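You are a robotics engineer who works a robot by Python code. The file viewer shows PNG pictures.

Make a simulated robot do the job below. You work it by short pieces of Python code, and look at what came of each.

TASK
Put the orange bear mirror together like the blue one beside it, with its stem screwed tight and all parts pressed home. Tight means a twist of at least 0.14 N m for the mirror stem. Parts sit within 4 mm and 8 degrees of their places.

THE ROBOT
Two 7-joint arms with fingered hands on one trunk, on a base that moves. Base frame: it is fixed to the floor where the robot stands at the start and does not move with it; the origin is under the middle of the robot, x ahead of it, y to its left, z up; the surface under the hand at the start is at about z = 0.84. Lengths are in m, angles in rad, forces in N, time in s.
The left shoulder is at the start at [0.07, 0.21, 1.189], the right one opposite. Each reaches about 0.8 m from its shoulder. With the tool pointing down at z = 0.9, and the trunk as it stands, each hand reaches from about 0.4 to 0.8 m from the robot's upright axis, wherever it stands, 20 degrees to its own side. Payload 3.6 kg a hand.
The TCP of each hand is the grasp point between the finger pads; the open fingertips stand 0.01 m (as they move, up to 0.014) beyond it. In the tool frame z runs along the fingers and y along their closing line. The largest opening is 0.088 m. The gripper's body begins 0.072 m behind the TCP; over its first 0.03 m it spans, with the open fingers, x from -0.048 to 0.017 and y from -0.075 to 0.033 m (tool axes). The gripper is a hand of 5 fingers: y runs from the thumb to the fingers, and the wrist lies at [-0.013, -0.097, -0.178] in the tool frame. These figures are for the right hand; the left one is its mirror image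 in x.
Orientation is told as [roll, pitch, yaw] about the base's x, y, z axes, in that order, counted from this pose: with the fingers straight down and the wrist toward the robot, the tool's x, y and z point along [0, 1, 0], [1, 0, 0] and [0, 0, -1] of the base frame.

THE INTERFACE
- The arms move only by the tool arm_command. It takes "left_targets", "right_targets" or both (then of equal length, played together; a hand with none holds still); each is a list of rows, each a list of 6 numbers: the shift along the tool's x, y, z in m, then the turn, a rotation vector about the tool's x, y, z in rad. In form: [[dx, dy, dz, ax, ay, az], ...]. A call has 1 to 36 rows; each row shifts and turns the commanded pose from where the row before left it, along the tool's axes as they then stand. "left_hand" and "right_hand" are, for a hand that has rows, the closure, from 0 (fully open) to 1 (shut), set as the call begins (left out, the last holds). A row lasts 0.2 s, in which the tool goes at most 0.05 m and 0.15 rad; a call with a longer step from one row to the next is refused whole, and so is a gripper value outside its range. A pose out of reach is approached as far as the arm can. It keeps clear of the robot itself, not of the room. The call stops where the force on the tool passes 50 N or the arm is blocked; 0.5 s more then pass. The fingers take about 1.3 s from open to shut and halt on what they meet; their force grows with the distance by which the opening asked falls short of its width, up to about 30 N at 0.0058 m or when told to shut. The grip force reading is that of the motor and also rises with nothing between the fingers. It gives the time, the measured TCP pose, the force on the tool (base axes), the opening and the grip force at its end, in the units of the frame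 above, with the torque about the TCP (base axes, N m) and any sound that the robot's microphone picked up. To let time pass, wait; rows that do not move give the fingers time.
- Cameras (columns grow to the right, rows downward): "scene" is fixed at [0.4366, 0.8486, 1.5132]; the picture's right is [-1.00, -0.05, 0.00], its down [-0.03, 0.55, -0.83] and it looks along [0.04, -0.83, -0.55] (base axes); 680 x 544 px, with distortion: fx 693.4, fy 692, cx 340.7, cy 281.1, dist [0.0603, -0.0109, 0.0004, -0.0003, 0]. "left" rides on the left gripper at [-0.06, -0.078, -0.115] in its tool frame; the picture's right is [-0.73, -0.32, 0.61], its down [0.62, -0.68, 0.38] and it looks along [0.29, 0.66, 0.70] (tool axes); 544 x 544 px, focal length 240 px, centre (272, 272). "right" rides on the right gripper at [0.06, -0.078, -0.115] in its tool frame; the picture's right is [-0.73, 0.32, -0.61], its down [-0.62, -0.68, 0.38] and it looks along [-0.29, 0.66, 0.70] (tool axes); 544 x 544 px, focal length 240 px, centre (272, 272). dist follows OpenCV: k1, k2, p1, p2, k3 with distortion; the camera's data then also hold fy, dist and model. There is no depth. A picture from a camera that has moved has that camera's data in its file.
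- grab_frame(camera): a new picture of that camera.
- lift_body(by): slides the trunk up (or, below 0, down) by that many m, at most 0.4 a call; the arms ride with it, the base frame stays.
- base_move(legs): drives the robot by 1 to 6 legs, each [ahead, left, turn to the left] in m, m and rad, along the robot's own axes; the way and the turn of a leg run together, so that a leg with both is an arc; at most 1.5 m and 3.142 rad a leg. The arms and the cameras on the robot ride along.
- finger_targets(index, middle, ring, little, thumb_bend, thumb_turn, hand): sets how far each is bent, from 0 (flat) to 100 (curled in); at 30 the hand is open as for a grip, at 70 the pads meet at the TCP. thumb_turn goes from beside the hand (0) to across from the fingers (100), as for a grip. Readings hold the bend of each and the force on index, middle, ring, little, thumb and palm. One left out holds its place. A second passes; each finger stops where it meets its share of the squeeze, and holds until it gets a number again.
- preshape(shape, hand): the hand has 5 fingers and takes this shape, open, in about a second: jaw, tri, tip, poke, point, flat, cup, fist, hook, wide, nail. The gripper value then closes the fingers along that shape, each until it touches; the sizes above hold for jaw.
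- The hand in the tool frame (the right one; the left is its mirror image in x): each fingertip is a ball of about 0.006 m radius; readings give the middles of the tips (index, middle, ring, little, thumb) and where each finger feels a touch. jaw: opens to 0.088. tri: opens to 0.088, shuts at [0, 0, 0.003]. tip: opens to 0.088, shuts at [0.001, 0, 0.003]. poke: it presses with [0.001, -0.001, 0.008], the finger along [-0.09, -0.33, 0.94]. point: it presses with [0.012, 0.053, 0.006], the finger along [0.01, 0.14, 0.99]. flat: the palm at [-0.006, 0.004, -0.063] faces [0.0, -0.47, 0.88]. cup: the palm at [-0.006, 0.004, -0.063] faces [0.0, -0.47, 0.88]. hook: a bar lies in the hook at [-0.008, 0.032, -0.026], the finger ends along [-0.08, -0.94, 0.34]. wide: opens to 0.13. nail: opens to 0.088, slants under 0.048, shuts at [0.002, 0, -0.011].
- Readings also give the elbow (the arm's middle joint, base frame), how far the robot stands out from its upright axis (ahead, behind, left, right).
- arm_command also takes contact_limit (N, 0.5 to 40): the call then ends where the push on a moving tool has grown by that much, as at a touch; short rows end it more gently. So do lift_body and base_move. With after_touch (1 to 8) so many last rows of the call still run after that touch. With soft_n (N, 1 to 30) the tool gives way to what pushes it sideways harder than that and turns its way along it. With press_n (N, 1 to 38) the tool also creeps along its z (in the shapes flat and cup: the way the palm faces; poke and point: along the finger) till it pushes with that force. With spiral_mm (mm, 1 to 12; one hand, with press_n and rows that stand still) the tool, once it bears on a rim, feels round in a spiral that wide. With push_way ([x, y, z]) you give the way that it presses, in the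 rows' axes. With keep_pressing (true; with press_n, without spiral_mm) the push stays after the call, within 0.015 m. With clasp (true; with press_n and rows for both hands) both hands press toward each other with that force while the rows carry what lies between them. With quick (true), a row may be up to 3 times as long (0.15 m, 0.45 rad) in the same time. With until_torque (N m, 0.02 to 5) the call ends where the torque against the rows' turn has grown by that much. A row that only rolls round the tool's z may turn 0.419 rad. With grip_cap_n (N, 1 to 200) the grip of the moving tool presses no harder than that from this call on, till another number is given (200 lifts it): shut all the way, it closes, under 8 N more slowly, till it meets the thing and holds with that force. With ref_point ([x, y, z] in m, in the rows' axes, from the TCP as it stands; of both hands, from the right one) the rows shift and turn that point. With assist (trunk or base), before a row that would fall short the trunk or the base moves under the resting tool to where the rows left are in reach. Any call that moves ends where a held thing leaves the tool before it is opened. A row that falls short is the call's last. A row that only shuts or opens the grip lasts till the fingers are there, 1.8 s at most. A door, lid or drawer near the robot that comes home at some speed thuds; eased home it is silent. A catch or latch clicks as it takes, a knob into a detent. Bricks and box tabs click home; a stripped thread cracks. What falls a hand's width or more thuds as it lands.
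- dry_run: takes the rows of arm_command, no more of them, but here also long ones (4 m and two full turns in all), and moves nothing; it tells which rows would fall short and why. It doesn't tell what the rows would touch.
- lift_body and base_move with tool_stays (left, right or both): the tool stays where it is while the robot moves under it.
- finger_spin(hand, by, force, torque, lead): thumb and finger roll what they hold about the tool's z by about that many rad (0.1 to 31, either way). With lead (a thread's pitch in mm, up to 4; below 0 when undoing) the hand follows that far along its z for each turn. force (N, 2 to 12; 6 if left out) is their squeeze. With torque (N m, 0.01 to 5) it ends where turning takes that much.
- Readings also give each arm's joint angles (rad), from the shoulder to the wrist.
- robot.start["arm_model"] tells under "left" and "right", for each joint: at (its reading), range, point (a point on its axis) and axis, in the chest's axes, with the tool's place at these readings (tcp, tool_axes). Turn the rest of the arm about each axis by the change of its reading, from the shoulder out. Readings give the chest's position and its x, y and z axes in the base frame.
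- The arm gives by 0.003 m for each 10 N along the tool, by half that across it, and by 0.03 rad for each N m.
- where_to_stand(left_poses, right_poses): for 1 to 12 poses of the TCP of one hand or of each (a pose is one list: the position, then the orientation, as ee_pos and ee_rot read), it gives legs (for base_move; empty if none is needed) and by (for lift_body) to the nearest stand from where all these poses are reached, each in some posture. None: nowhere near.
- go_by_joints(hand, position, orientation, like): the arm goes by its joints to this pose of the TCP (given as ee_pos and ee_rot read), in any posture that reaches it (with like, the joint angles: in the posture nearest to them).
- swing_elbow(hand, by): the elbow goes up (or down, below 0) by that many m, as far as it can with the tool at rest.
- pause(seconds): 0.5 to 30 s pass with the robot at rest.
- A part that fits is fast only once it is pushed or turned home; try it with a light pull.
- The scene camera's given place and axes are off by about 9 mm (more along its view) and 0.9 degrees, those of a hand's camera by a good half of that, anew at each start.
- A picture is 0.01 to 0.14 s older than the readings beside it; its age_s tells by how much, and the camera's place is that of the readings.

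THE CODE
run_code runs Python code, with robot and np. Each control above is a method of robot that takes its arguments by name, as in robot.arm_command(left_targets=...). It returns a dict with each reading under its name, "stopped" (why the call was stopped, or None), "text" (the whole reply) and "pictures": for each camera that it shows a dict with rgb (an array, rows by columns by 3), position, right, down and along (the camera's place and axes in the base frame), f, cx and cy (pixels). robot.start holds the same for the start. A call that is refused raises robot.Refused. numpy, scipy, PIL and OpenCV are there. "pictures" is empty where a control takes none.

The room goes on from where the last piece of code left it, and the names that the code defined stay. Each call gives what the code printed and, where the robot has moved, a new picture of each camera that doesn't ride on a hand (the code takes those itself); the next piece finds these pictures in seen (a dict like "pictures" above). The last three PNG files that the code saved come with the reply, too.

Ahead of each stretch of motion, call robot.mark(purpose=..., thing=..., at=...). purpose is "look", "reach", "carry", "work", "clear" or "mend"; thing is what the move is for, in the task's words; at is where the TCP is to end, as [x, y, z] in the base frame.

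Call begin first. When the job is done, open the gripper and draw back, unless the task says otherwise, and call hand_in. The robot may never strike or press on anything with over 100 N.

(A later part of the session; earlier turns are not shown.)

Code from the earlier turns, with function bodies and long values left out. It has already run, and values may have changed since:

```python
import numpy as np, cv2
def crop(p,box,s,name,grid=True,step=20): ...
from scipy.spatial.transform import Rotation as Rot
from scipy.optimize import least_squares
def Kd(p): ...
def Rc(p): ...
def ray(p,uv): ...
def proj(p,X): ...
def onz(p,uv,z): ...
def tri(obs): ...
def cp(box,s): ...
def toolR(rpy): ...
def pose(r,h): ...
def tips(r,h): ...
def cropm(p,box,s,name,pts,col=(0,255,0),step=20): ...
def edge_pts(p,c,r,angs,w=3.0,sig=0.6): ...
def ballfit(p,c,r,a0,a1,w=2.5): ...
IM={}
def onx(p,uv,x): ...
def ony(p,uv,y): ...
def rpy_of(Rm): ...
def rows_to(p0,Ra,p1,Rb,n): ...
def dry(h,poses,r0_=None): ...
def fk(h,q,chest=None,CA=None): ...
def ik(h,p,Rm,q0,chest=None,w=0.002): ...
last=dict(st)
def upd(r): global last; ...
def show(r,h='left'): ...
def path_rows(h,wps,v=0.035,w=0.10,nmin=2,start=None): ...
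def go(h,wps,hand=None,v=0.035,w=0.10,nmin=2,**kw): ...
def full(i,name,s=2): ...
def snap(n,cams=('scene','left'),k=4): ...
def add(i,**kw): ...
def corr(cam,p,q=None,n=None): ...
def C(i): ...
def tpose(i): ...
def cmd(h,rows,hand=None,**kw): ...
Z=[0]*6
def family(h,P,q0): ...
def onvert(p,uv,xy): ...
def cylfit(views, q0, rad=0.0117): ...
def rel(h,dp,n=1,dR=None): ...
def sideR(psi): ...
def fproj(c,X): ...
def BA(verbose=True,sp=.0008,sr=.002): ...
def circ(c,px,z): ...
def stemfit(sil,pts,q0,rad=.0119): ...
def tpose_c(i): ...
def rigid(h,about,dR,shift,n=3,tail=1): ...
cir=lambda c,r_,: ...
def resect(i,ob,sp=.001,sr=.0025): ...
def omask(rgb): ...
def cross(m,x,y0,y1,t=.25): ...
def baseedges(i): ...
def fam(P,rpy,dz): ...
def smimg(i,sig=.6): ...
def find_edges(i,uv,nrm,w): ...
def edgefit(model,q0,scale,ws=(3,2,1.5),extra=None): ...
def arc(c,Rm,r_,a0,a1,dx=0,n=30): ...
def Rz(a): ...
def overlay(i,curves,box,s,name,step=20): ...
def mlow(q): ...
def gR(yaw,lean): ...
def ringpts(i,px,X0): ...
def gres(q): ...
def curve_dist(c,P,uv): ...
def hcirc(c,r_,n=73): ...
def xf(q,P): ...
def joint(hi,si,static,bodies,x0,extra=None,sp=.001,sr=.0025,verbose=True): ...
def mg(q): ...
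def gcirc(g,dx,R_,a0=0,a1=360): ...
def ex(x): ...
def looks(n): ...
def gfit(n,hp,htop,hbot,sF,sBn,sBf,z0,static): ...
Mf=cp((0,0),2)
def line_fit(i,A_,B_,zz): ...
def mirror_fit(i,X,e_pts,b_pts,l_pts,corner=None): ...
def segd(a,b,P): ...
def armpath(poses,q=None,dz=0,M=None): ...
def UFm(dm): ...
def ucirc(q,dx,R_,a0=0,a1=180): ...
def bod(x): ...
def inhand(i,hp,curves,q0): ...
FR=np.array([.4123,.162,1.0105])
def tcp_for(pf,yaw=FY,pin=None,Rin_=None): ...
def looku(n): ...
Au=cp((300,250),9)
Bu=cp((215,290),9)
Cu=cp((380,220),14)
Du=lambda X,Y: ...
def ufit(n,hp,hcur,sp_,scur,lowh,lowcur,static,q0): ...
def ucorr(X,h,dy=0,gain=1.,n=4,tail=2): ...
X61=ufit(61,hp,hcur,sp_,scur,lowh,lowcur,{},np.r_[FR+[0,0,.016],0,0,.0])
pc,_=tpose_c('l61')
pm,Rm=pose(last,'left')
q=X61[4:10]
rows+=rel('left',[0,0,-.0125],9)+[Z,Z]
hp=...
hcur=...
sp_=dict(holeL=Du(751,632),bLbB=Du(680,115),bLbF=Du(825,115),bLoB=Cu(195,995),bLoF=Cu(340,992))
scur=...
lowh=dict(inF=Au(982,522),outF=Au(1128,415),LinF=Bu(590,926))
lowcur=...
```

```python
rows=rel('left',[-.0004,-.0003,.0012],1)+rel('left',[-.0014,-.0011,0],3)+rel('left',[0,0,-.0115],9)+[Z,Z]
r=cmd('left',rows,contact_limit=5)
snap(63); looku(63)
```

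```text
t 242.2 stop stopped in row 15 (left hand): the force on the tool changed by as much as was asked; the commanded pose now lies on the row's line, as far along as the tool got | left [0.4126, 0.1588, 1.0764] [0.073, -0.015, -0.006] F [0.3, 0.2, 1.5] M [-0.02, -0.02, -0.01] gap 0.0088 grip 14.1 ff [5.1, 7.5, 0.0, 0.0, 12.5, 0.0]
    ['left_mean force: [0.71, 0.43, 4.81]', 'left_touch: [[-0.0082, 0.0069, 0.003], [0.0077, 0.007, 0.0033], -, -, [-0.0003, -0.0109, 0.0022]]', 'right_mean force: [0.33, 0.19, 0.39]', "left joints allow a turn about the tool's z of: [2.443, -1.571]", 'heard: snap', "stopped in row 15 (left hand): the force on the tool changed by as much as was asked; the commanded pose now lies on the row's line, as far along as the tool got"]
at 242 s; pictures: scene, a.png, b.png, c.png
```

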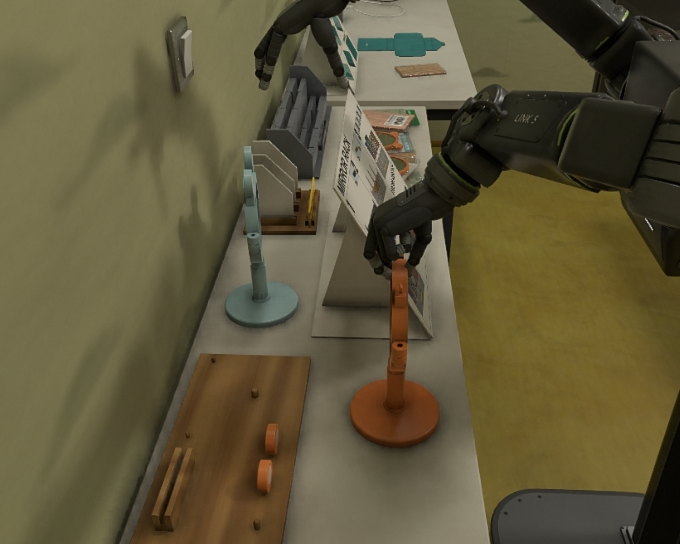

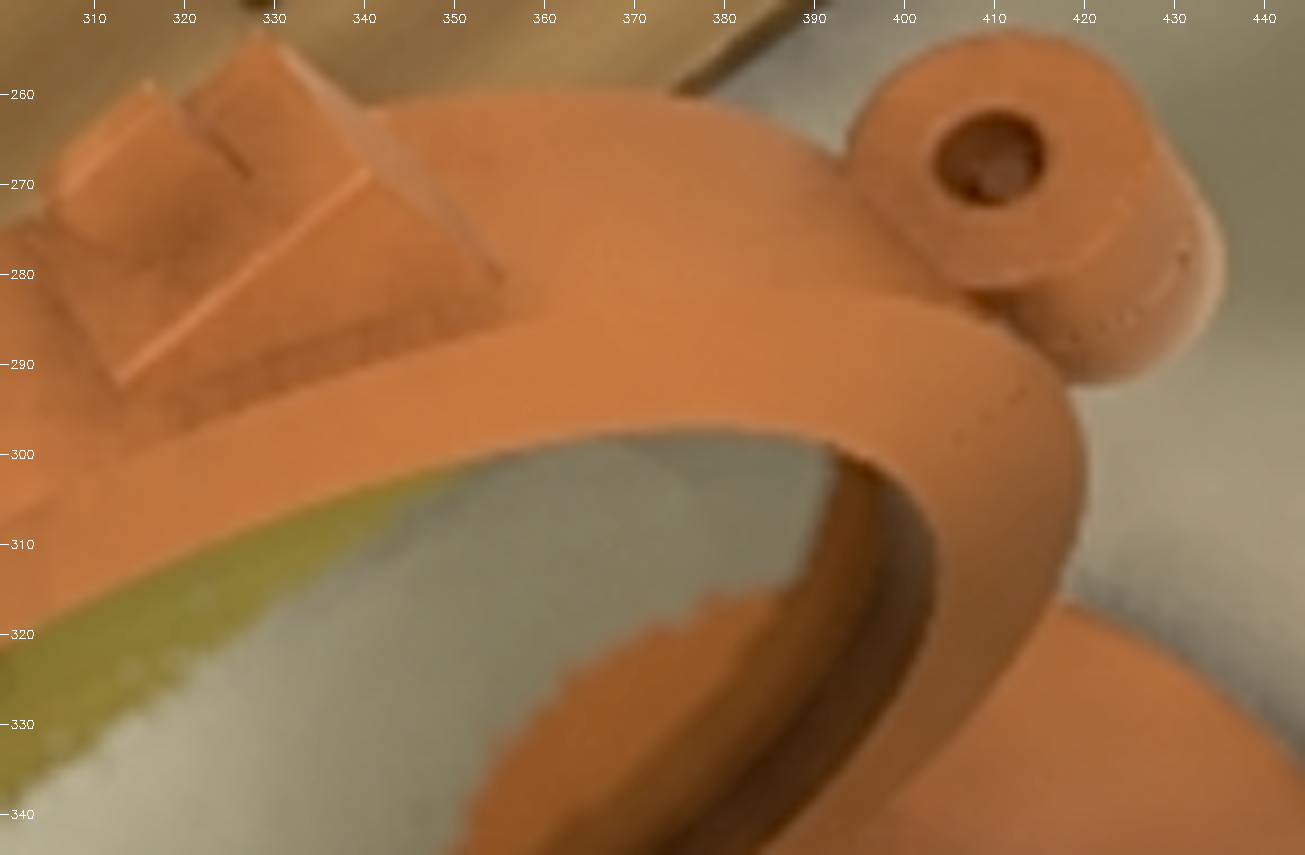

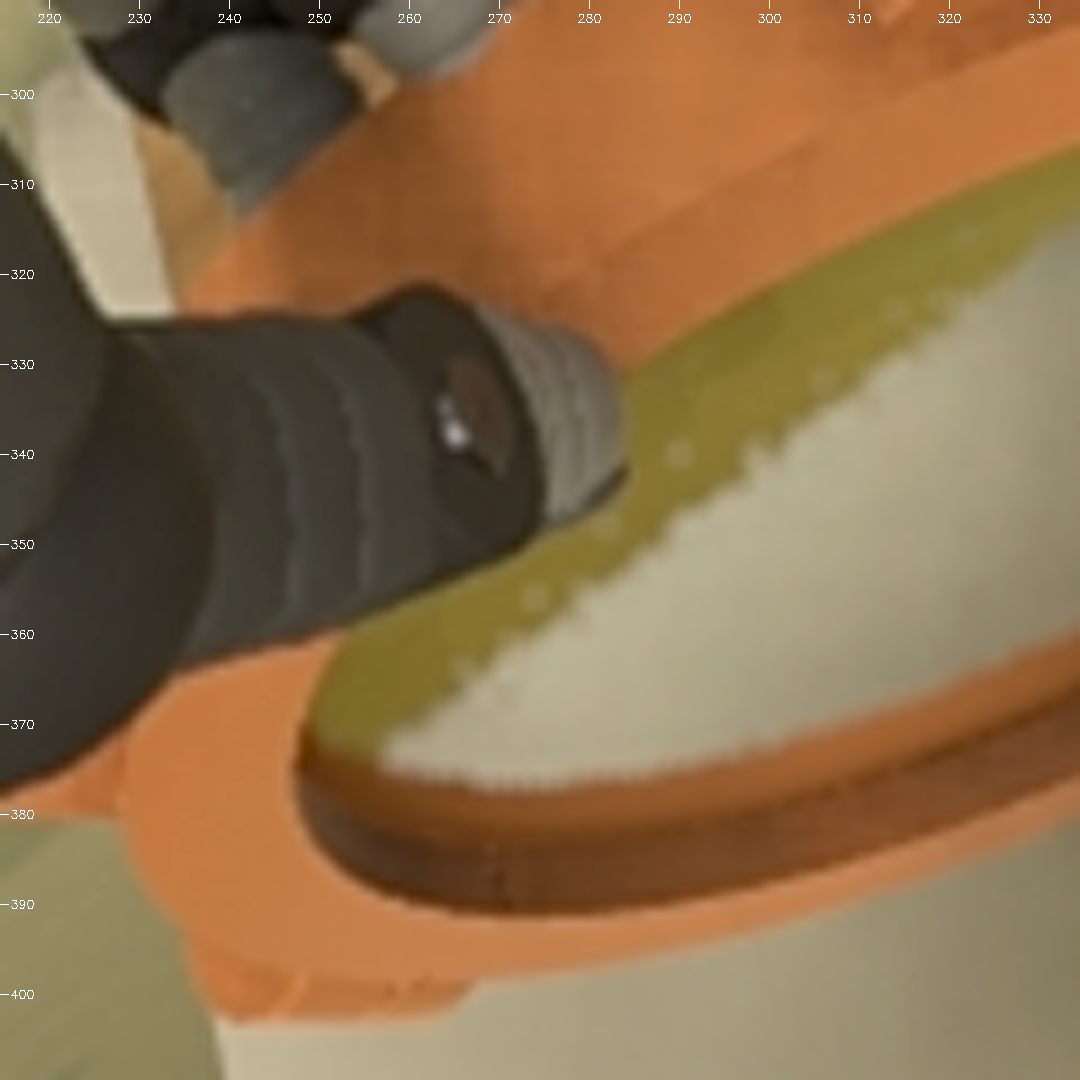

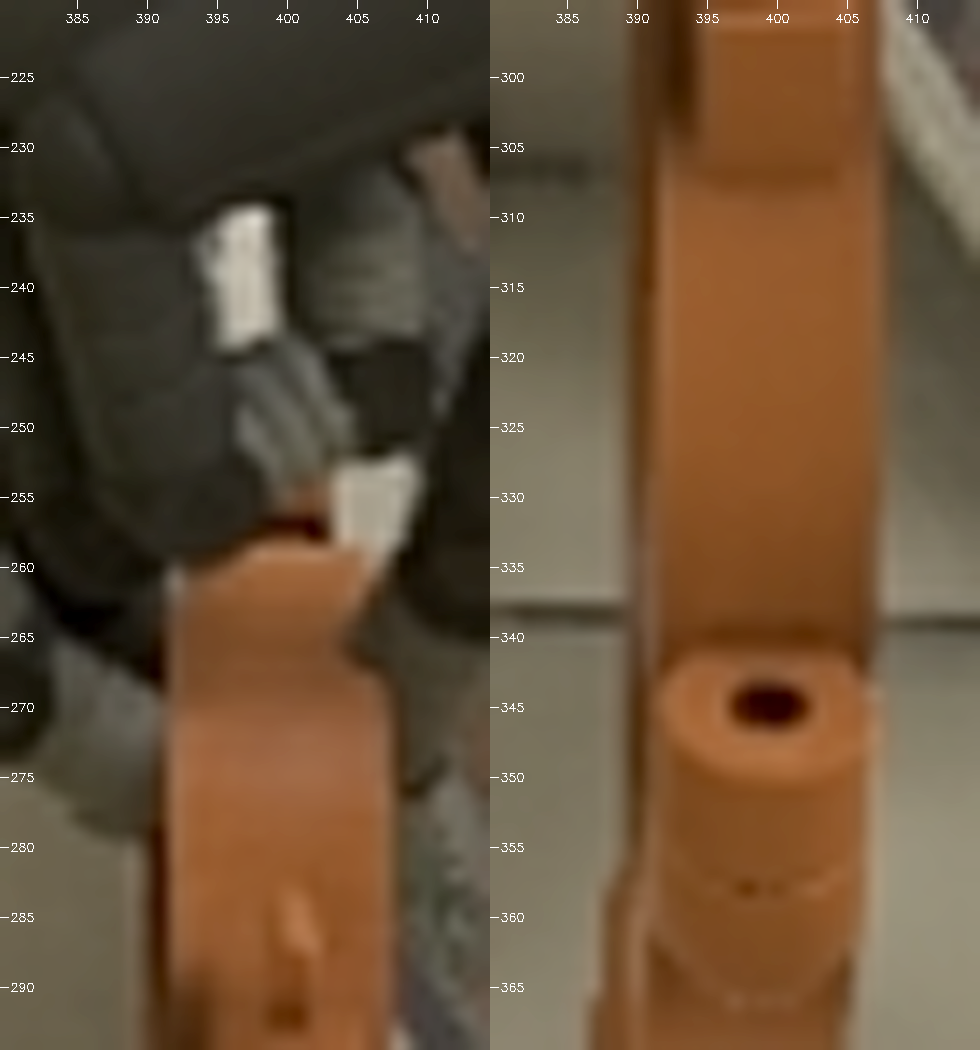

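```python
robot.mark(purpose="work", thing="upper frame", at=[0.4126,0.1588,1.074])
def down_tool():
    _,Rm=pose(last,'left'); return [float(v) for v in Rm.T@np.array([0,0,-1.])]
r=cmd('left',[Z]*7,press_n=9,push_way=down_tool())
snap(64)
an=np.linspace(0,2*np.pi,80)
MIR=np.vstack([np.stack([np.full(80,xx),.162+.07*np.cos(an),1.0104+.07*np.sin(an)],1) for xx in(.403,.421)]+[[[.421,.247,1.022],[.421,.247,1.0],[.412,.205,1.083],[.412,.119,1.083],[.403,.247,1.022]]])
E2=[[.413,.160,1.108,.06,-.015,0],[.46,.22,1.10,.03,0,0],[.53,.285,1.02,0,0,0],[.567,.298,.93,0,0,-.017],[.571,.298,.874,0,0,-.017]]
qq=armpath(E2)
print(dry('left',E2,last)['text'])
armpath([[.571,.2388,.874,-.35,0,-.017]],q=qq);armpath([[.571,.2388,.874,0,0,-.017]],q=qq)
crop(IM['s64'][1],(235,410,300,505),11,'a.png',step=10)
crop(IM['s64'][1],(225,130,285,260),9,'b.png',step=10);None
```

```text
t 243.8 stop None | left [0.4141, 0.1576, 1.0757] [0.073, -0.018, -0.005] F [0.7, 1.8, 8.5] M [0.0, 0.02, -0.01] gap 0.0092 grip 13.9 ff [5.5, 8.4, 0.0, 0.1, 13.7, 0.0]
    ['left_mean force: [0.43, 0.52, 5.83]', 'left_touch: [[-0.0063, 0.0073, 0.0037], [0.0069, 0.0075, 0.0034], -, -, [0.0003, -0.0113, 0.0021]]', 'right_mean force: [0.12, 0.08, 0.31]', "left joints allow a turn about the tool's z of: [2.443, -1.571]"]
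[ 0.413  0.16   1.108  0.06  -0.015  0.   ] err 0.0 q [ 2.36  0.86 -2.09  2.29  1.34 -1.25  1.42] elbow [0.198 0.426 1.336] wrist [0.313 0.162 1.285] fore 0.223 hand 0.029
[0.46 0.22 1.1  0.03 0.   0.  ] err 0.0 q [ 2.32  1.   -2.15  2.13  1.33 -1.15  1.15] elbow [0.181 0.455 1.306] wrist [0.363 0.227 1.278] fore 0.202 hand 0.053
[0.53  0.285 1.02  0.    0.    0.   ] err 0.0 q [ 2.1   1.02 -2.24  1.84  1.25 -0.86  0.96] elbow [0.199 0.459 1.267] wrist [0.433 0.298 1.198] fore 0.149 hand 0.103
[ 0.567  0.298  0.93   0.     0.    -0.017] err 0.0 q [ 1.86  0.91 -2.26  1.61  1.16 -0.64  0.98] elbow [0.237 0.438 1.232] wrist [0.47  0.312 1.108] fore 0.119 hand 0.104
[ 0.571  0.298  0.874  0.     0.    -0.017] err 0.0 q [ 1.71  0.86 -2.25  1.52  1.04 -0.55  1.08] elbow [0.252 0.427 1.203] wrist [0.474 0.312 1.052] fore 0.089 hand 0.089
every row is in reach
left fingertips at the last pose, as now bent (base frame): [[0.577, 0.292, 0.867], [0.581, 0.306, 0.867], [0.566, 0.32, 0.925], [0.565, 0.33, 0.929], [0.558, 0.301, 0.868]]
[ 0.571  0.239  0.874 -0.35   0.    -0.017] err 0.0001 q [ 1.63  0.86 -2.17  1.49  1.35 -0.32  0.95] elbow [0.252 0.428 1.187] wrist [0.475 0.313 1.037] fore 0.086 hand 0.086
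[ 0.571  0.239  0.874  0.     0.    -0.017] err 0.0 q [ 1.68  0.76 -2.2   1.57  0.94 -0.65  1.25] elbow [0.273 0.404 1.201] wrist [0.474 0.253 1.052] fore 0.059 hand 0.061
at 244 s; pictures: scene, a.png, b.png
```

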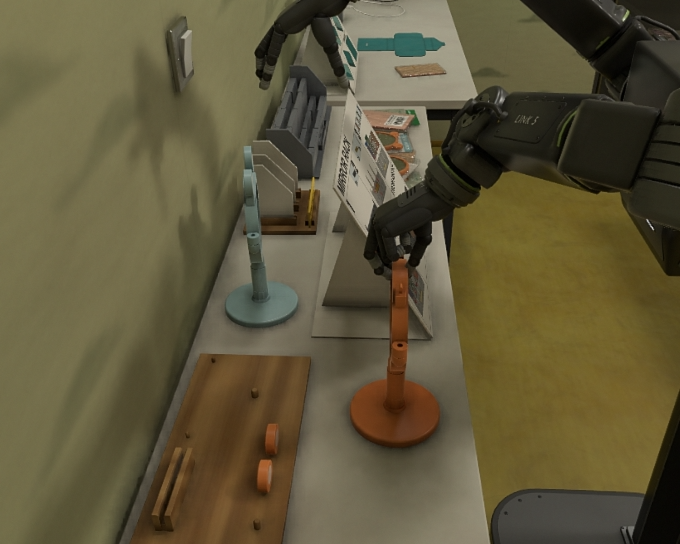

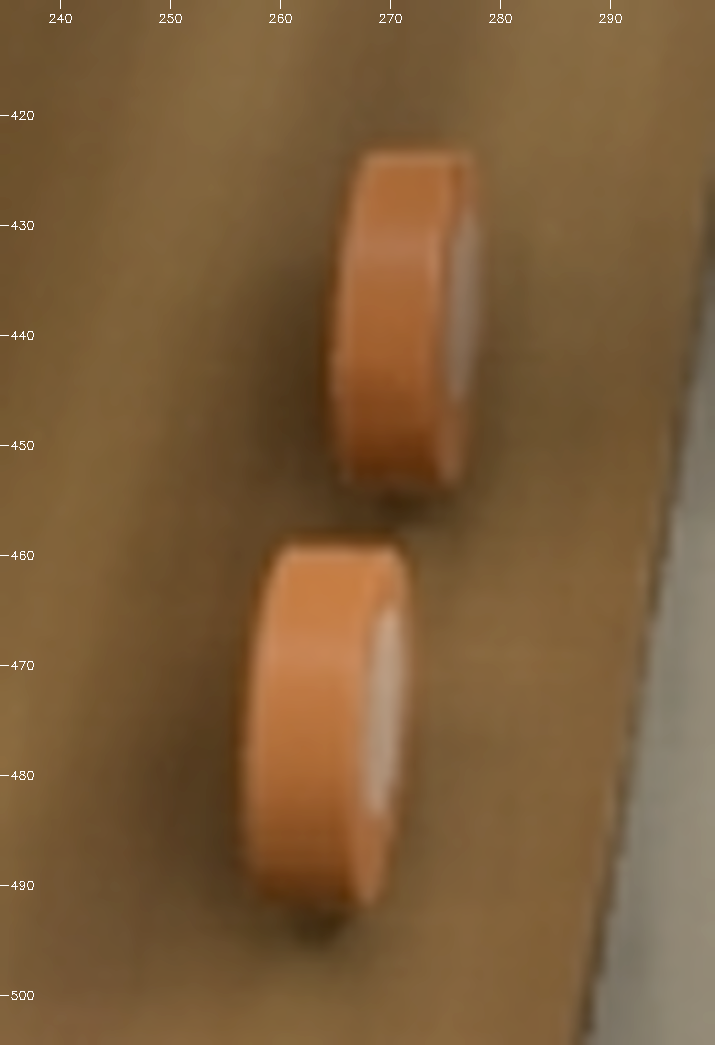

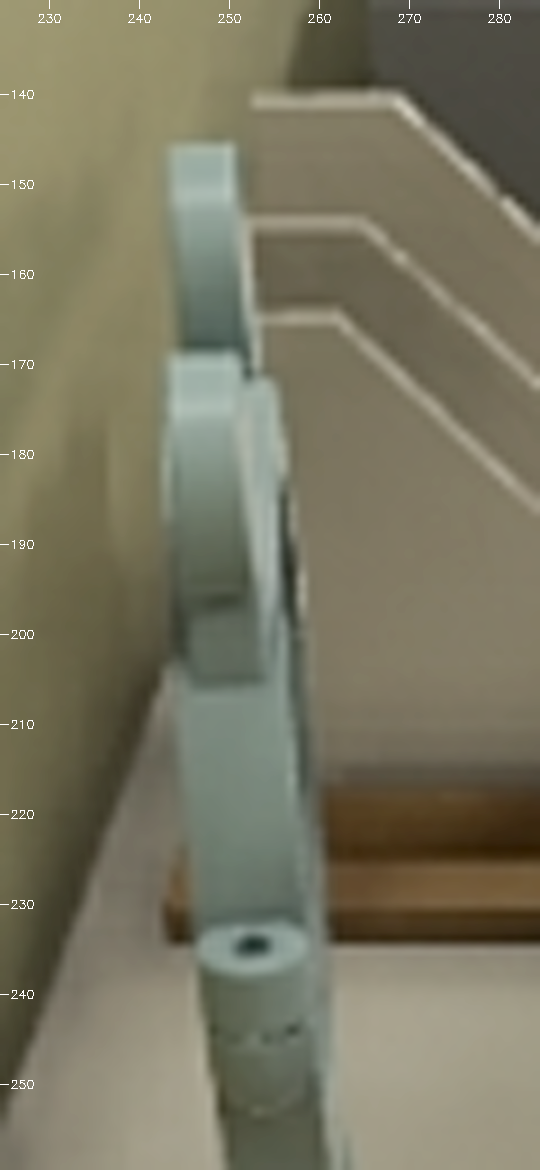

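```python
robot.mark(purpose="clear", thing="upper frame", at=[0.413,0.158,1.108])
r=cmd('left',rel('left',[0,0,.002],1)+[Z]*2+rel('left',[0,0,0.012],2),hand=0.59)
robot.mark(purpose="reach", thing="ear", at=[0.570,0.298,0.874])
Re_=toolR([0,0,-.017])
r=go('left',[([.417,.160,1.112],None),([.46,.21,1.112],toolR([.03,0,0])),([.535,.283,1.02],Re_),([.569,.298,.918],Re_)],v=0.03)
print(r['left_elbow'],r['left_fingertips'])
snap(65)
crop(IM['l65'][1],(0,0,544,544),2,'a.png',step=40)
crop(IM['l65'][1],(260,260,480,430),6,'b.png',step=20); None
```

```text
t 245.5 stop None | left [0.4113, 0.1579, 1.0845] [0.072, -0.013, -0.005] F [-0.2, 0.6, 0.5] M [-0.02, 0.01, -0.01] gap 0.0371 grip 0.1 ff [0.0, 0.0, 0.1, 0.1, 0.0, 0.0]
    ["left joints allow a turn about the tool's z of: [2.443, -1.571]"]
t 248.8 stop None | left [0.5687, 0.2994, 0.9209] [-0.002, 0.0, -0.017] F [-0.2, 0.0, -0.1] M [-0.03, -0.05, -0.02] gap 0.0371 grip 0.0 ff [0.0, 0.0, 0.0, 0.0, 0.0, 0.0]
    ["left joints allow a turn about the tool's z of: [0.175, -1.745]"]
[0.2343, 0.4423, 1.2118] [[-0.0075, 0.0239, 0.0029], [0.0067, 0.024, 0.003], [0.0205, -0.0063, -0.0466], [0.0296, -0.0055, -0.0512], [-0.0002, -0.0249, 0.0023]]
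at 249 s; pictures: scene, a.png, b.png
```

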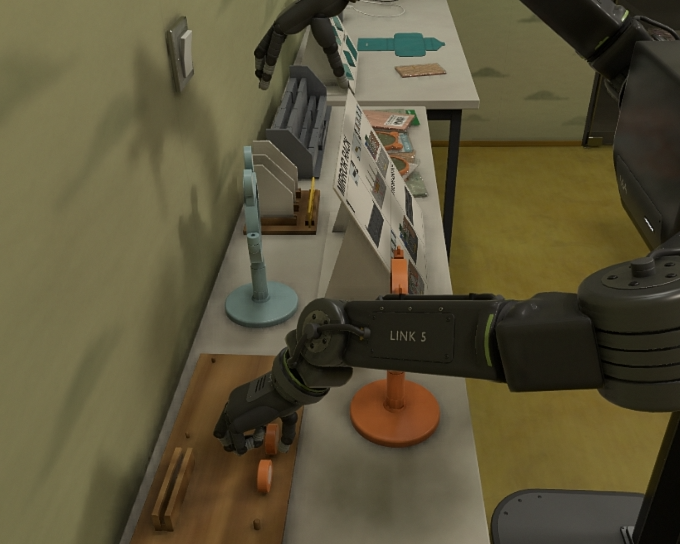

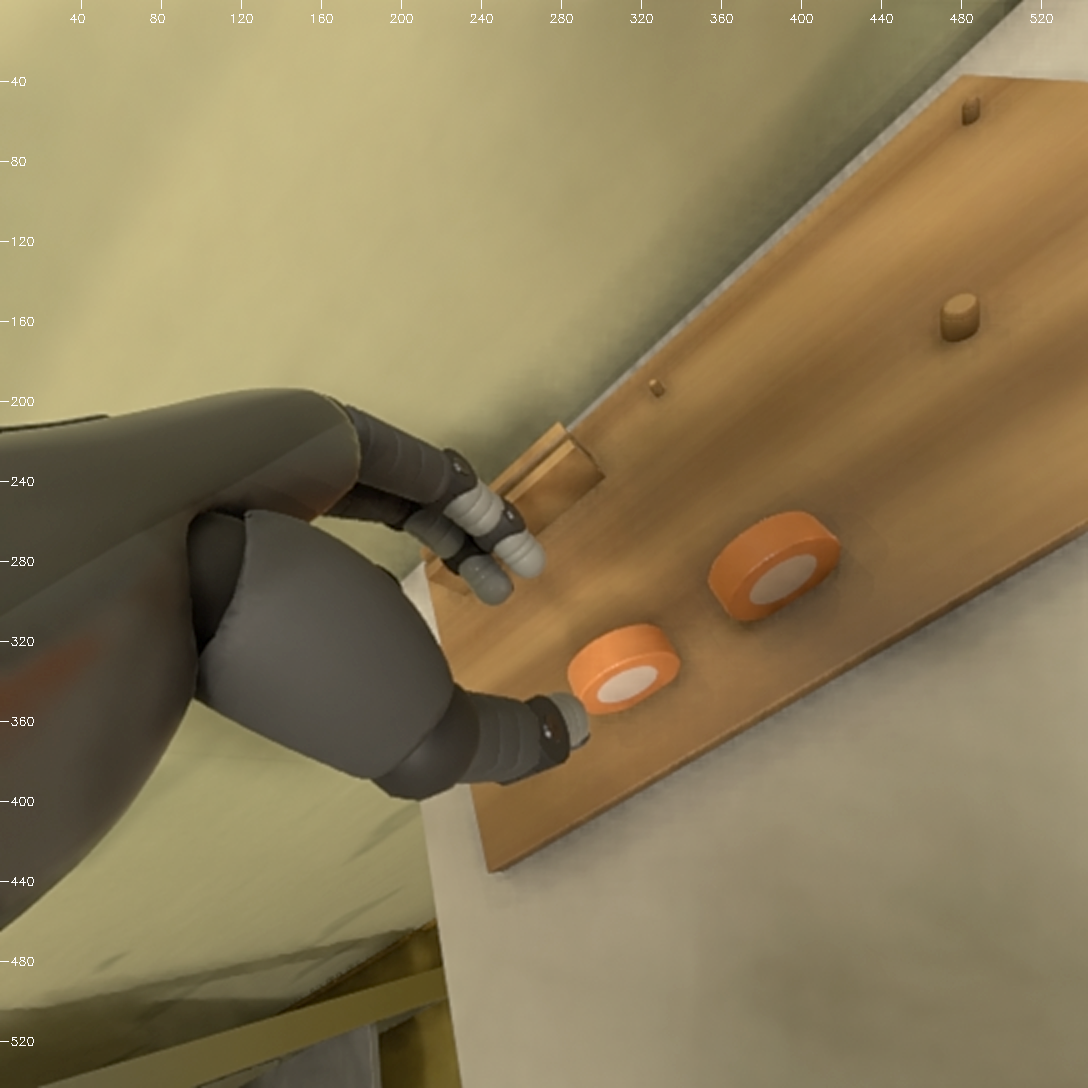

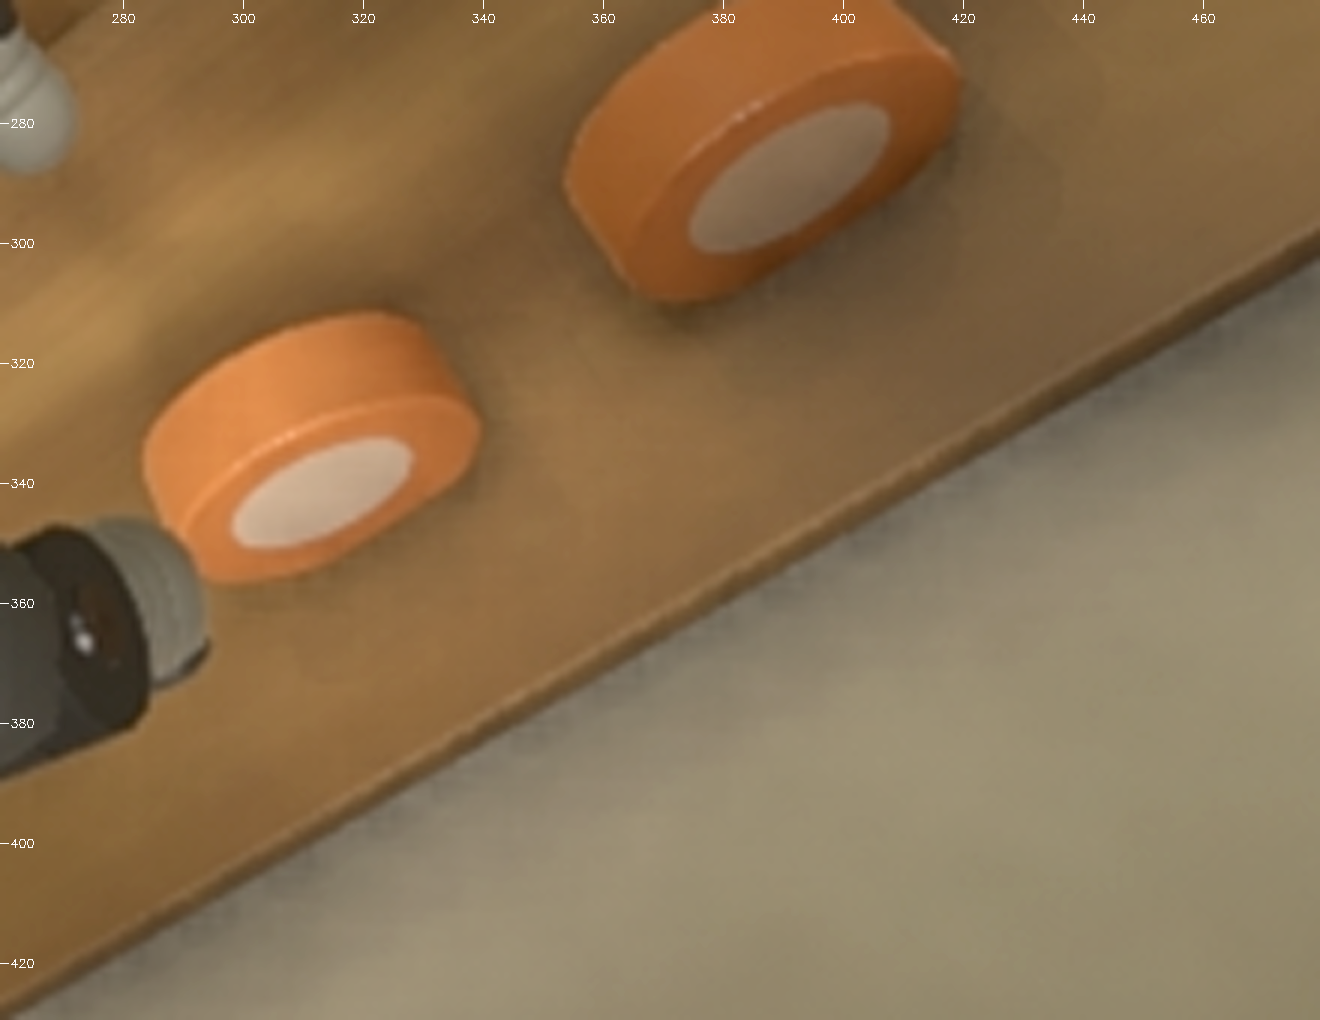

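```python
Eb=cp((260,260),6); Es=cp((235,410),11)
def ecirc(q,dx,R_,a0=0,a1=360,dz=0):
    an=np.radians(np.linspace(a0,a1,145)); return xf(q,np.stack([np.full_like(an,dx),R_*np.cos(an),dz+R_*np.sin(an)],1))
h2=dict(back=[Eb(*u) for u in[(143,460),(175,405),(240,352),(310,320),(380,311)]],front=[Eb(*u) for u in[(200,500),(250,455),(320,416),(410,395),(465,405),(483,432),(465,472),(230,583),(290,575)]],lt=[Eb(*u) for u in[(232,525),(255,488),(310,452),(380,437),(412,460),(385,500),(330,532),(265,549)]],flat=[Eb(*u) for u in[(340,556),(385,528),(425,504)]])
h1=dict(back=[Eb(*u) for u in[(564,180),(590,115),(650,52),(715,10)]],front=[Eb(*u) for u in[(635,240),(680,172),(750,112),(830,68),(910,51),(962,80),(955,135),(665,303),(720,296)]],lt=[Eb(*u) for u in[(688,228),(715,175),(780,123),(855,103),(890,128),(860,180),(790,232),(722,253)]],flat=[Eb(*u) for u in[(780,264),(840,227),(890,196)]])
s2=dict(back=[Es(*u) for u in[(275,555),(255,630),(243,750),(245,860)]],front=[Es(*u) for u in[(405,560),(411,650),(404,780),(385,885),(366,620),(355,760)]],top=[Es(335,545)],bot=[Es(310,906)])
s1=dict(back=[Es(*u) for u in[(362,160),(342,240),(331,340),(335,440)]],front=[Es(*u) for u in[(476,165),(482,260),(474,380),(460,475),(440,260),(433,380)]],top=[Es(415,150)],bot=[Es(395,487)])
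IM['s65b']=IM['s64']
def bod(x):
    R_,t,rl,dzl,dxl=x[8:13]; o=[]
    for q4,hh,ss in((x[0:4],h2,s2),(x[4:8],h1,s1)):
        q=np.r_[q4[:3],0,0,q4[3]]; hf=q4[2]-.8502
        o+=[('h','c',ecirc(q,t/2,R_,-20,200),hh['back'],1),('h','c',ecirc(q,-t/2,R_),hh['front'],1),('h','c',ecirc(q,-t/2-dxl,rl,dz=dzl),hh['lt'],1),('h','c',xf(q,[[-t/2,y_,-hf] for y_ in np.linspace(-.02,.02,30)]),hh['flat'],1)]
        o+=[('s','c',ecirc(q,t/2,R_),ss['back'],.7),('s','c',ecirc(q,-t/2,R_),ss['front'],.7),('s','c',ecirc(q,0,R_,120,160),ss['top'],.0)]
        # silhouette top/bottom: tangent points seen from the scene camera
        c_=C('s64'); P=ecirc(q,0,R_); uv=fproj(c_,P); o+=[('s','p',P[np.argmin(uv[:,1])],ss['top'][0],.7),('s','p',P[np.argmax(uv[:,1])],ss['bot'][0],.7)]
    return o
X65=joint('l65','s64',{'boardFL':Mf(492,868),'boardBR':Mf(961,75)},bod,[.571,.298,.869,-.017,.571,.239,.869,-.017,.021,.012,.0135,0,0],extra=lambda x:[x[12]/.0004,(x[2]-x[6])/.0003,(x[3]-x[7])/.02])
print(X65); print(tpose_c('l65')[0],rpy_of(tpose_c('l65')[1]))
```

```text
cam [ 0.0002 -0.0006 -0.0029  0.0002  0.0005  0.006 ] 
res [[-0.0, 1.0], [7.8, 0.4], [0.0, 0.6, 0.1, -0.2, -0.1], [-0.4, -0.6, -0.8, -0.2, 0.4, -0.0, -0.1, -0.0, -0.0], [0.1, -0.0, -0.2, 0.3, 0.2, -0.2, -0.0, -0.2], [0.2, -0.1, -0.5], [-0.0, -0.0, 0.0, 0.1], [-0.3, -0.1, -0.1, -0.1, 0.1, 0.4], [-0.0], [0.2, 0.1], [0.3, 0.4], [-0.1, -0.0, 0.0, 0.3], [0.8, 0.3, -0.1, -0.3, 0.1, 0.1, -1.1, -0.1, 0.0], [0.1, -0.3, -0.6, 0.3, 0.0, -0.2, -0.2, -0.1], [0.4, -0.0, -0.3], [-0.1, -0.2, -0.3, -0.2], [0.4, 0.5, 0.6, 0.2, -0.2, -0.2], [-0.0], [0.6, -0.1], [0.5, 0.1], [0.4, 0.7, 0.1]]
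sd [0.0002 0.0004 0.0004 0.0072 0.0002 0.0004 0.0004 0.0075 0.0001 0.0002 0.0001 0.0007 0.0003]
[ 0.5708  0.2978  0.8668 -0.0152  0.5696  0.2373  0.8663 -0.0199  0.0191  0.0115  0.0114  0.0027  0.0004]
[0.5681 0.2973 0.9229] [ 0.0006  0.0034 -0.0247]
at 249 s; pictures: none, as the robot has not moved
```

```python
X65=joint('l65','s64',{'boardFL':Mf(492,868)},bod,[.571,.298,.869,-.017,.571,.239,.869,-.017,.021,.012,.0135,0,0],extra=lambda x:[x[12]/.001,(x[2]-x[6])/.0003,(x[3]-x[7])/.02])
print(X65); print(tpose_c('l65')[0],rpy_of(tpose_c('l65')[1]))
R_,t,rl,dzl,dxl=X65[8:13]
cur=[]
for q4 in (X65[:4],X65[4:8]):
    q=np.r_[q4[:3],0,0,q4[3]]; cur+=[ecirc(q,t/2,R_),ecirc(q,-t/2,R_),ecirc(q,-t/2-dxl,rl,dz=dzl)]
overlay('l65',cur,(270,245,430,370),8,'a.png');overlay('s64',cur,(235,410,300,505),11,'b.png');None
```

```text
cam [-0.0003 -0.0003 -0.0026 -0.0009 -0.0012 -0.0011] 
res [[-0.3, 0.2], [-0.1, 0.6, 0.1, -0.2, -0.1], [-0.3, -0.5, -0.7, -0.1, 0.4, 0.0, -0.1, -0.1, -0.1], [0.2, 0.0, -0.2, 0.2, 0.1, -0.1, 0.0, -0.2], [0.3, 0.0, -0.3], [-0.1, -0.1, -0.0, 0.0], [-0.4, -0.2, -0.2, -0.1, 0.1, 0.4], [-0.0], [0.2, 0.2], [0.3, 0.5], [-0.2, -0.1, -0.0, 0.3], [0.8, 0.4, 0.0, -0.2, 0.2, 0.1, -1.1, -0.1, 0.1], [0.1, -0.3, -0.6, 0.3, 0.0, -0.1, -0.1, -0.0], [0.6, 0.3, -0.0], [0.1, 0.0, -0.1, 0.0], [0.0, 0.2, 0.3, 0.0, 0.1, 0.1], [-0.0], [0.3, 0.1], [0.3, 0.2], [0.2, 0.6, 0.1]]
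sd [0.0002 0.0004 0.0004 0.007  0.0002 0.0005 0.0004 0.0071 0.0001 0.0002 0.0001 0.0007 0.0003]
[ 0.5707  0.2982  0.867  -0.0105  0.5699  0.2379  0.8666 -0.0138  0.0191  0.0114  0.0113  0.003   0.0006]
[0.5681 0.2981 0.9228] [-0.0025  0.0011 -0.0185]
at 249 s; pictures: a.png, b.png
```

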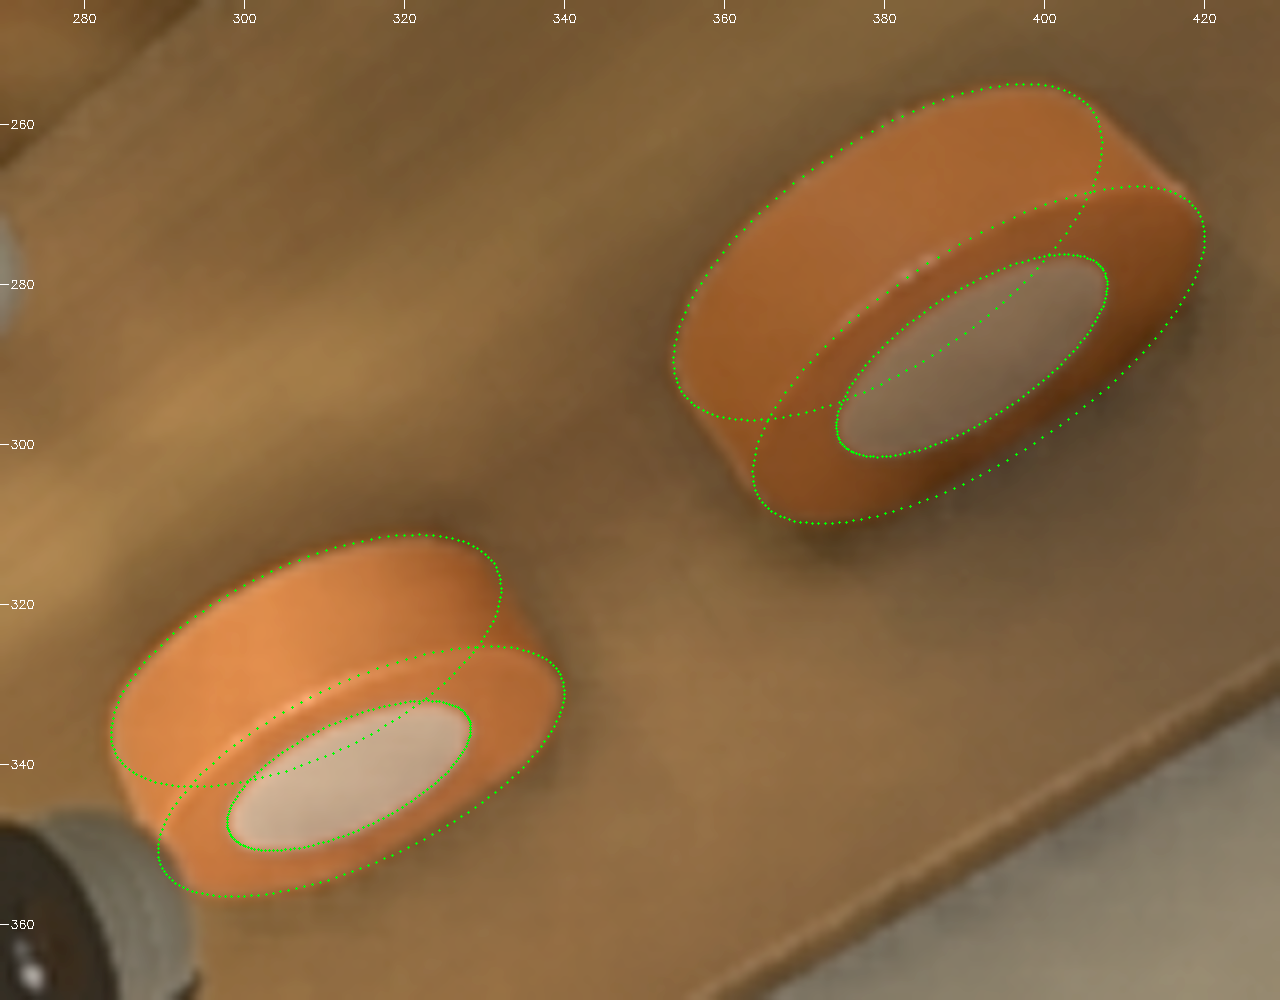

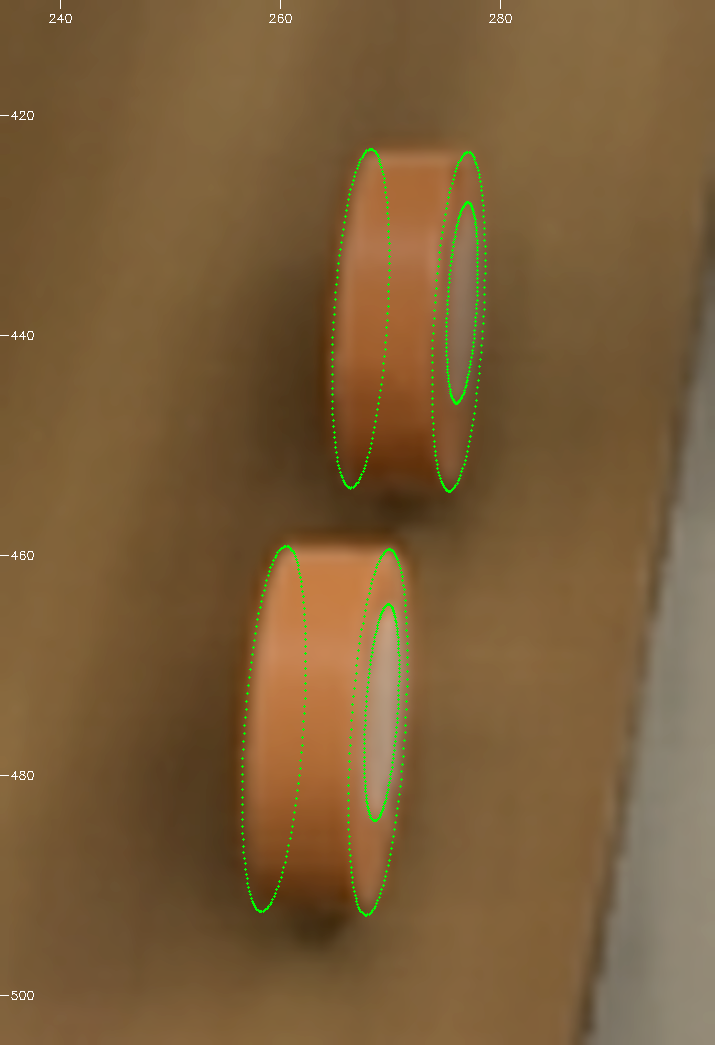

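```python
ED=X65[8:13].copy(); EH=.0166
pm,Rm=pose(last,'left')
r=go('left',[(pm+[.0025,0,-.02],None),(pm+[.003,0,-.0495],toolR([0,0,-.012]))],v=0.008,contact_limit=5)
if r['stopped'] is None:
    r=cmd('left',[Z]*9,hand=1.0,grip_cap_n=12)
print(r['left_fingertips'],r['left_elbow'])
snap(66)
crop(IM['l66'][1],(215,245,345,365),9,'a.png',step=10); None
```

```text
t 251.4 stop None | left [0.5742, 0.2979, 0.87] [0.004, 0.002, -0.009] F [-0.3, -0.2, -0.3] M [-0.01, -0.01, 0.02] gap 0.0371 grip 0.0 ff [0.1, 0.0, 0.0, 0.1, 0.1, 0.0]
    ["left joints allow a turn about the tool's z of: [0.175, -1.745]"]
t 254.7 stop None | left [0.5742, 0.2977, 0.8702] [0.004, 0.002, -0.01] F [0.5, -0.3, 0.2] M [0.01, 0.02, 0.02] gap 0.0044 grip 12.5 ff [5.6, 7.2, 0.0, 0.0, 12.9, 0.0]
    ['left_mean force: [0.05, 0.02, 0.23]', 'left_touch: [[-0.0078, 0.0018, 0.0034], [0.0062, 0.002, 0.0027], -, -, [0.0002, -0.0102, 0.0026]]', 'right_mean force: [-0.06, 0.08, -0.02]', "left joints allow a turn about the tool's z of: [0.175, -1.745]"]
[[-0.0081, 0.0049, 0.0033], [0.0051, 0.0062, 0.0032], [0.0214, -0.0051, -0.0536], [0.0305, -0.0051, -0.0595], [0.0003, -0.0144, 0.0033]] [0.2453, 0.4307, 1.1905]
at 255 s; pictures: scene, a.png
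```

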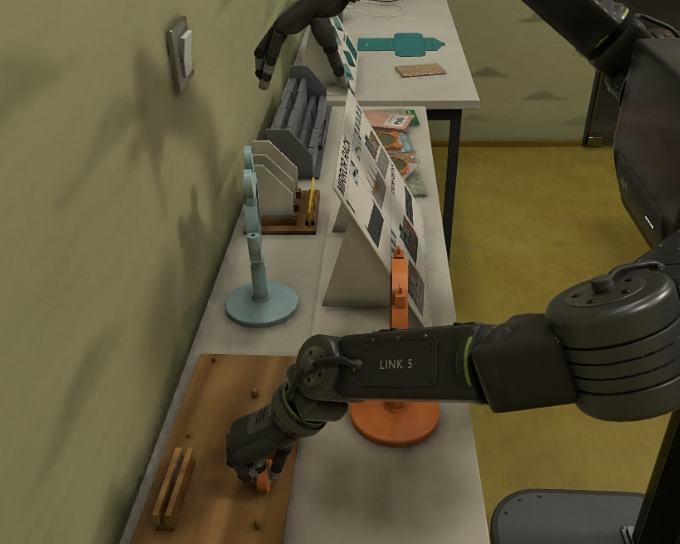

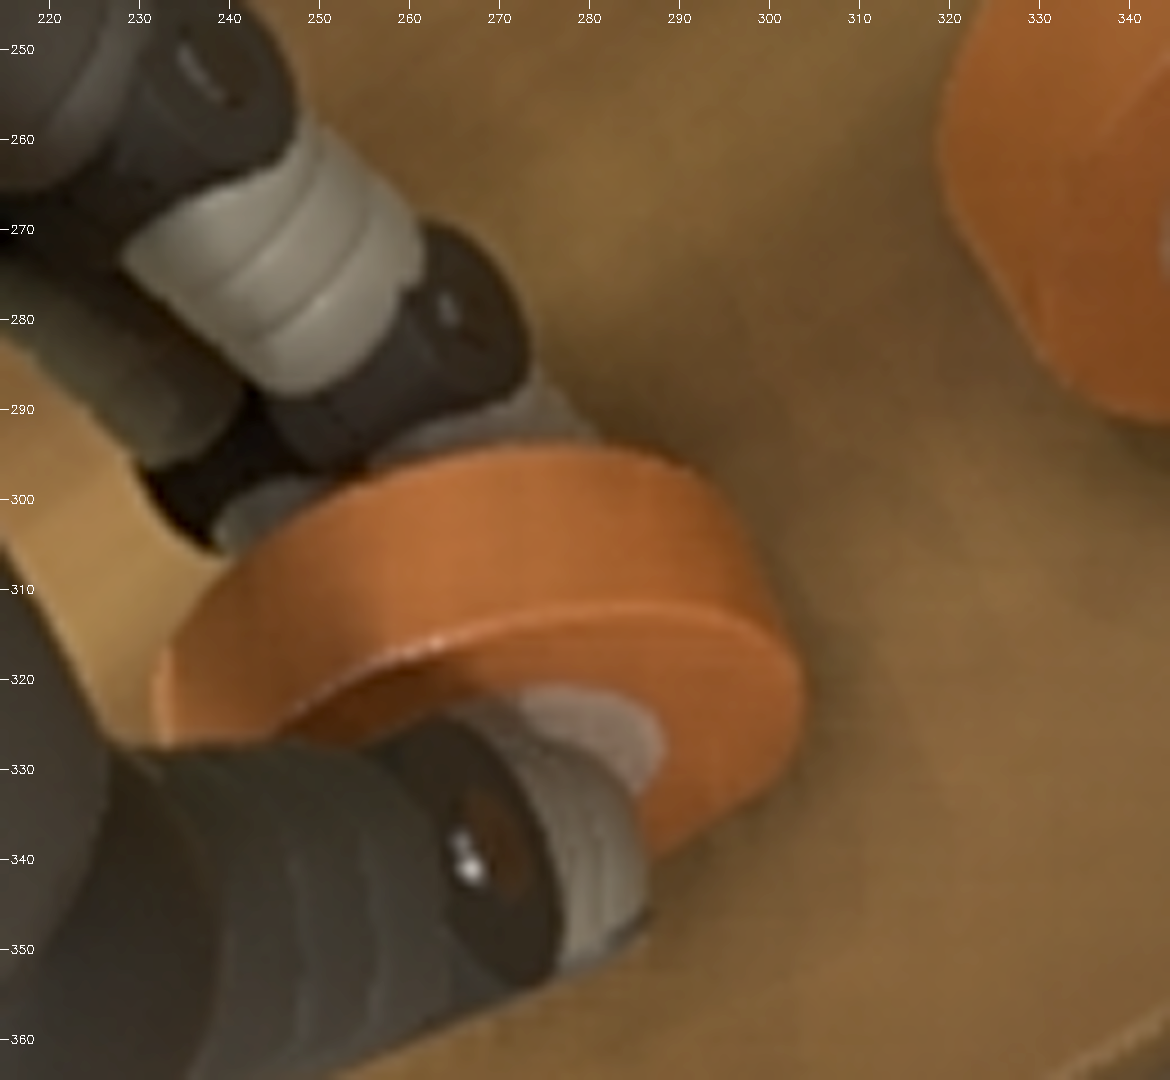

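```python
Ea=cp((215,245),9)
def earhand(i,hh,q0,prior=None):
    c_=C(i); R_,t,rl,dzl,dxl=ED
    def res(q):
        o=[curve_dist(c_,ecirc(q,t/2,R_,-20,200),np.array(hh['back'])),curve_dist(c_,ecirc(q,-t/2,R_),np.array(hh['front'])),curve_dist(c_,ecirc(q,-t/2-dxl,rl,dz=dzl),np.array(hh['lt']))]
        if hh.get('flat'): o.append(curve_dist(c_,xf(q,[[-t/2,y_,-EH] for y_ in np.linspace(-.02,.02,30)]),np.array(hh['flat'])))
        o.append((q[3:]-q0[3:])/.1); res.o=o; return np.concatenate(o)
    f=least_squares(res,q0,x_scale=[.001]*3+[.01]*3,loss='soft_l1',f_scale=.6); res(f.x); q=f.x
    print('res',[np.round(o,1).tolist() for o in res.o]); print('sd',.4*np.sqrt(np.diag(np.linalg.inv(f.jac.T@f.jac))))
    pt,Rt=tpose_c(i); print('pose',q,'in tool',Rt.T@(q[:3]-pt)); return q,Rt.T@(q[:3]-pt),Rt.T@Rot.from_rotvec(q[3:]).as_matrix()
hh=dict(back=[Ea(*u) for u in[(152,700),(180,622),(280,522),(400,463),(540,440),(670,460)]],front=[Ea(*u) for u in[(290,722),(400,657),(520,617),(660,602),(760,625),(803,690),(780,775)]],lt=[Ea(*u) for u in[(540,686),(620,695),(664,740),(645,790)]],flat=[Ea(*u) for u in[(720,817),(670,848)]])
q66,pin,Rin=earhand('l66',hh,np.r_[.5707,.2982,.867,0,0,-.01])
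FR=np.array([.4122,.1619,1.0106]); FY=.004
TABR=FR+Rz(FY)@[0,-.04275,.0633]; TABL=FR+Rz(FY)@[0,.04275,.0633]
pm,Rm=pose(last,'left')
Rh=toolR([0,0,FY]); ph=TABR+[0,0,EH+.0086+.007]-Rh@np.array([0,-.0038,.003]); print(ph)
robot.mark(purpose="carry", thing="ear", at=[float(v) for v in ph-[0,0,.0156]])
r=cmd('left',rel('left',[0,0,0.005],2)+rel('left',[0,0,0.012],2),contact_limit=6)
if r['stopped'] is None:
    r=go('left',[([.572,.295,.93],None),([.55,.265,1.03],Rh),([.48,.17,1.122],Rh),([.428,.124,1.122],Rh),(ph,Rh)],v=0.028)
snap(67)
def looke(n,sb=(380,225,420,290)):
    crop(IM[f'l{n}'][1],(220,270,340,390),10,'a.png',step=10)
    crop(IM[f's{n}'][1],sb,16,'c.png',step=5)
    crop(IM[f'l{n}'][1],(180,240,420,450),5,'b.png',step=20)
looke(67)
```

```text
res [[0.1, 0.3, -0.3, -0.6, -0.1, -0.0], [0.1, -0.1, 0.0, 0.0, -0.1, 0.6, 0.0], [0.3, 0.3, -0.3, -0.3], [-0.1, 0.2], [-0.1, 0.1, -0.2]]
sd [0.0004 0.0003 0.0005 0.0348 0.0066 0.0123]
pose [ 0.5719  0.2977  0.8647 -0.0082  0.0061 -0.0329] in tool [ 0.0014 -0.0022  0.0045]
[0.4162 0.1192 1.1091]
t 256.1 stop None | left [0.5751, 0.2988, 0.887] [0.004, 0.002, -0.01] F [-0.1, 0.0, 0.3] M [0.0, 0.0, 0.0] gap 0.0041 grip 12.1 ff [6.6, 5.4, 0.0, 0.0, 12.0, 0.1]
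    ['left_touch: [[-0.0078, 0.002, 0.0024], [0.0077, 0.0021, 0.0032], -, -, [-0.0005, -0.0107, 0.0033]]', "left joints allow a turn about the tool's z of: [0.175, -1.745]"]
t 259.8 stop None | left [0.4127, 0.1187, 1.1088] [0.005, -0.003, -0.001] F [-1.0, 0.8, 0.0] M [0.01, 0.0, 0.02] gap 0.0045 grip 12.1 ff [6.3, 6.0, 0.0, 0.0, 12.3, 0.1]
    ['left_touch: [[-0.0082, 0.0016, 0.0031], [0.008, 0.002, 0.003], -, -, [-0.0003, -0.0098, 0.0036]]', "left joints allow a turn about the tool's z of: [2.269, -1.571]"]
at 260 s; pictures: scene, a.png, c.png, b.png
```

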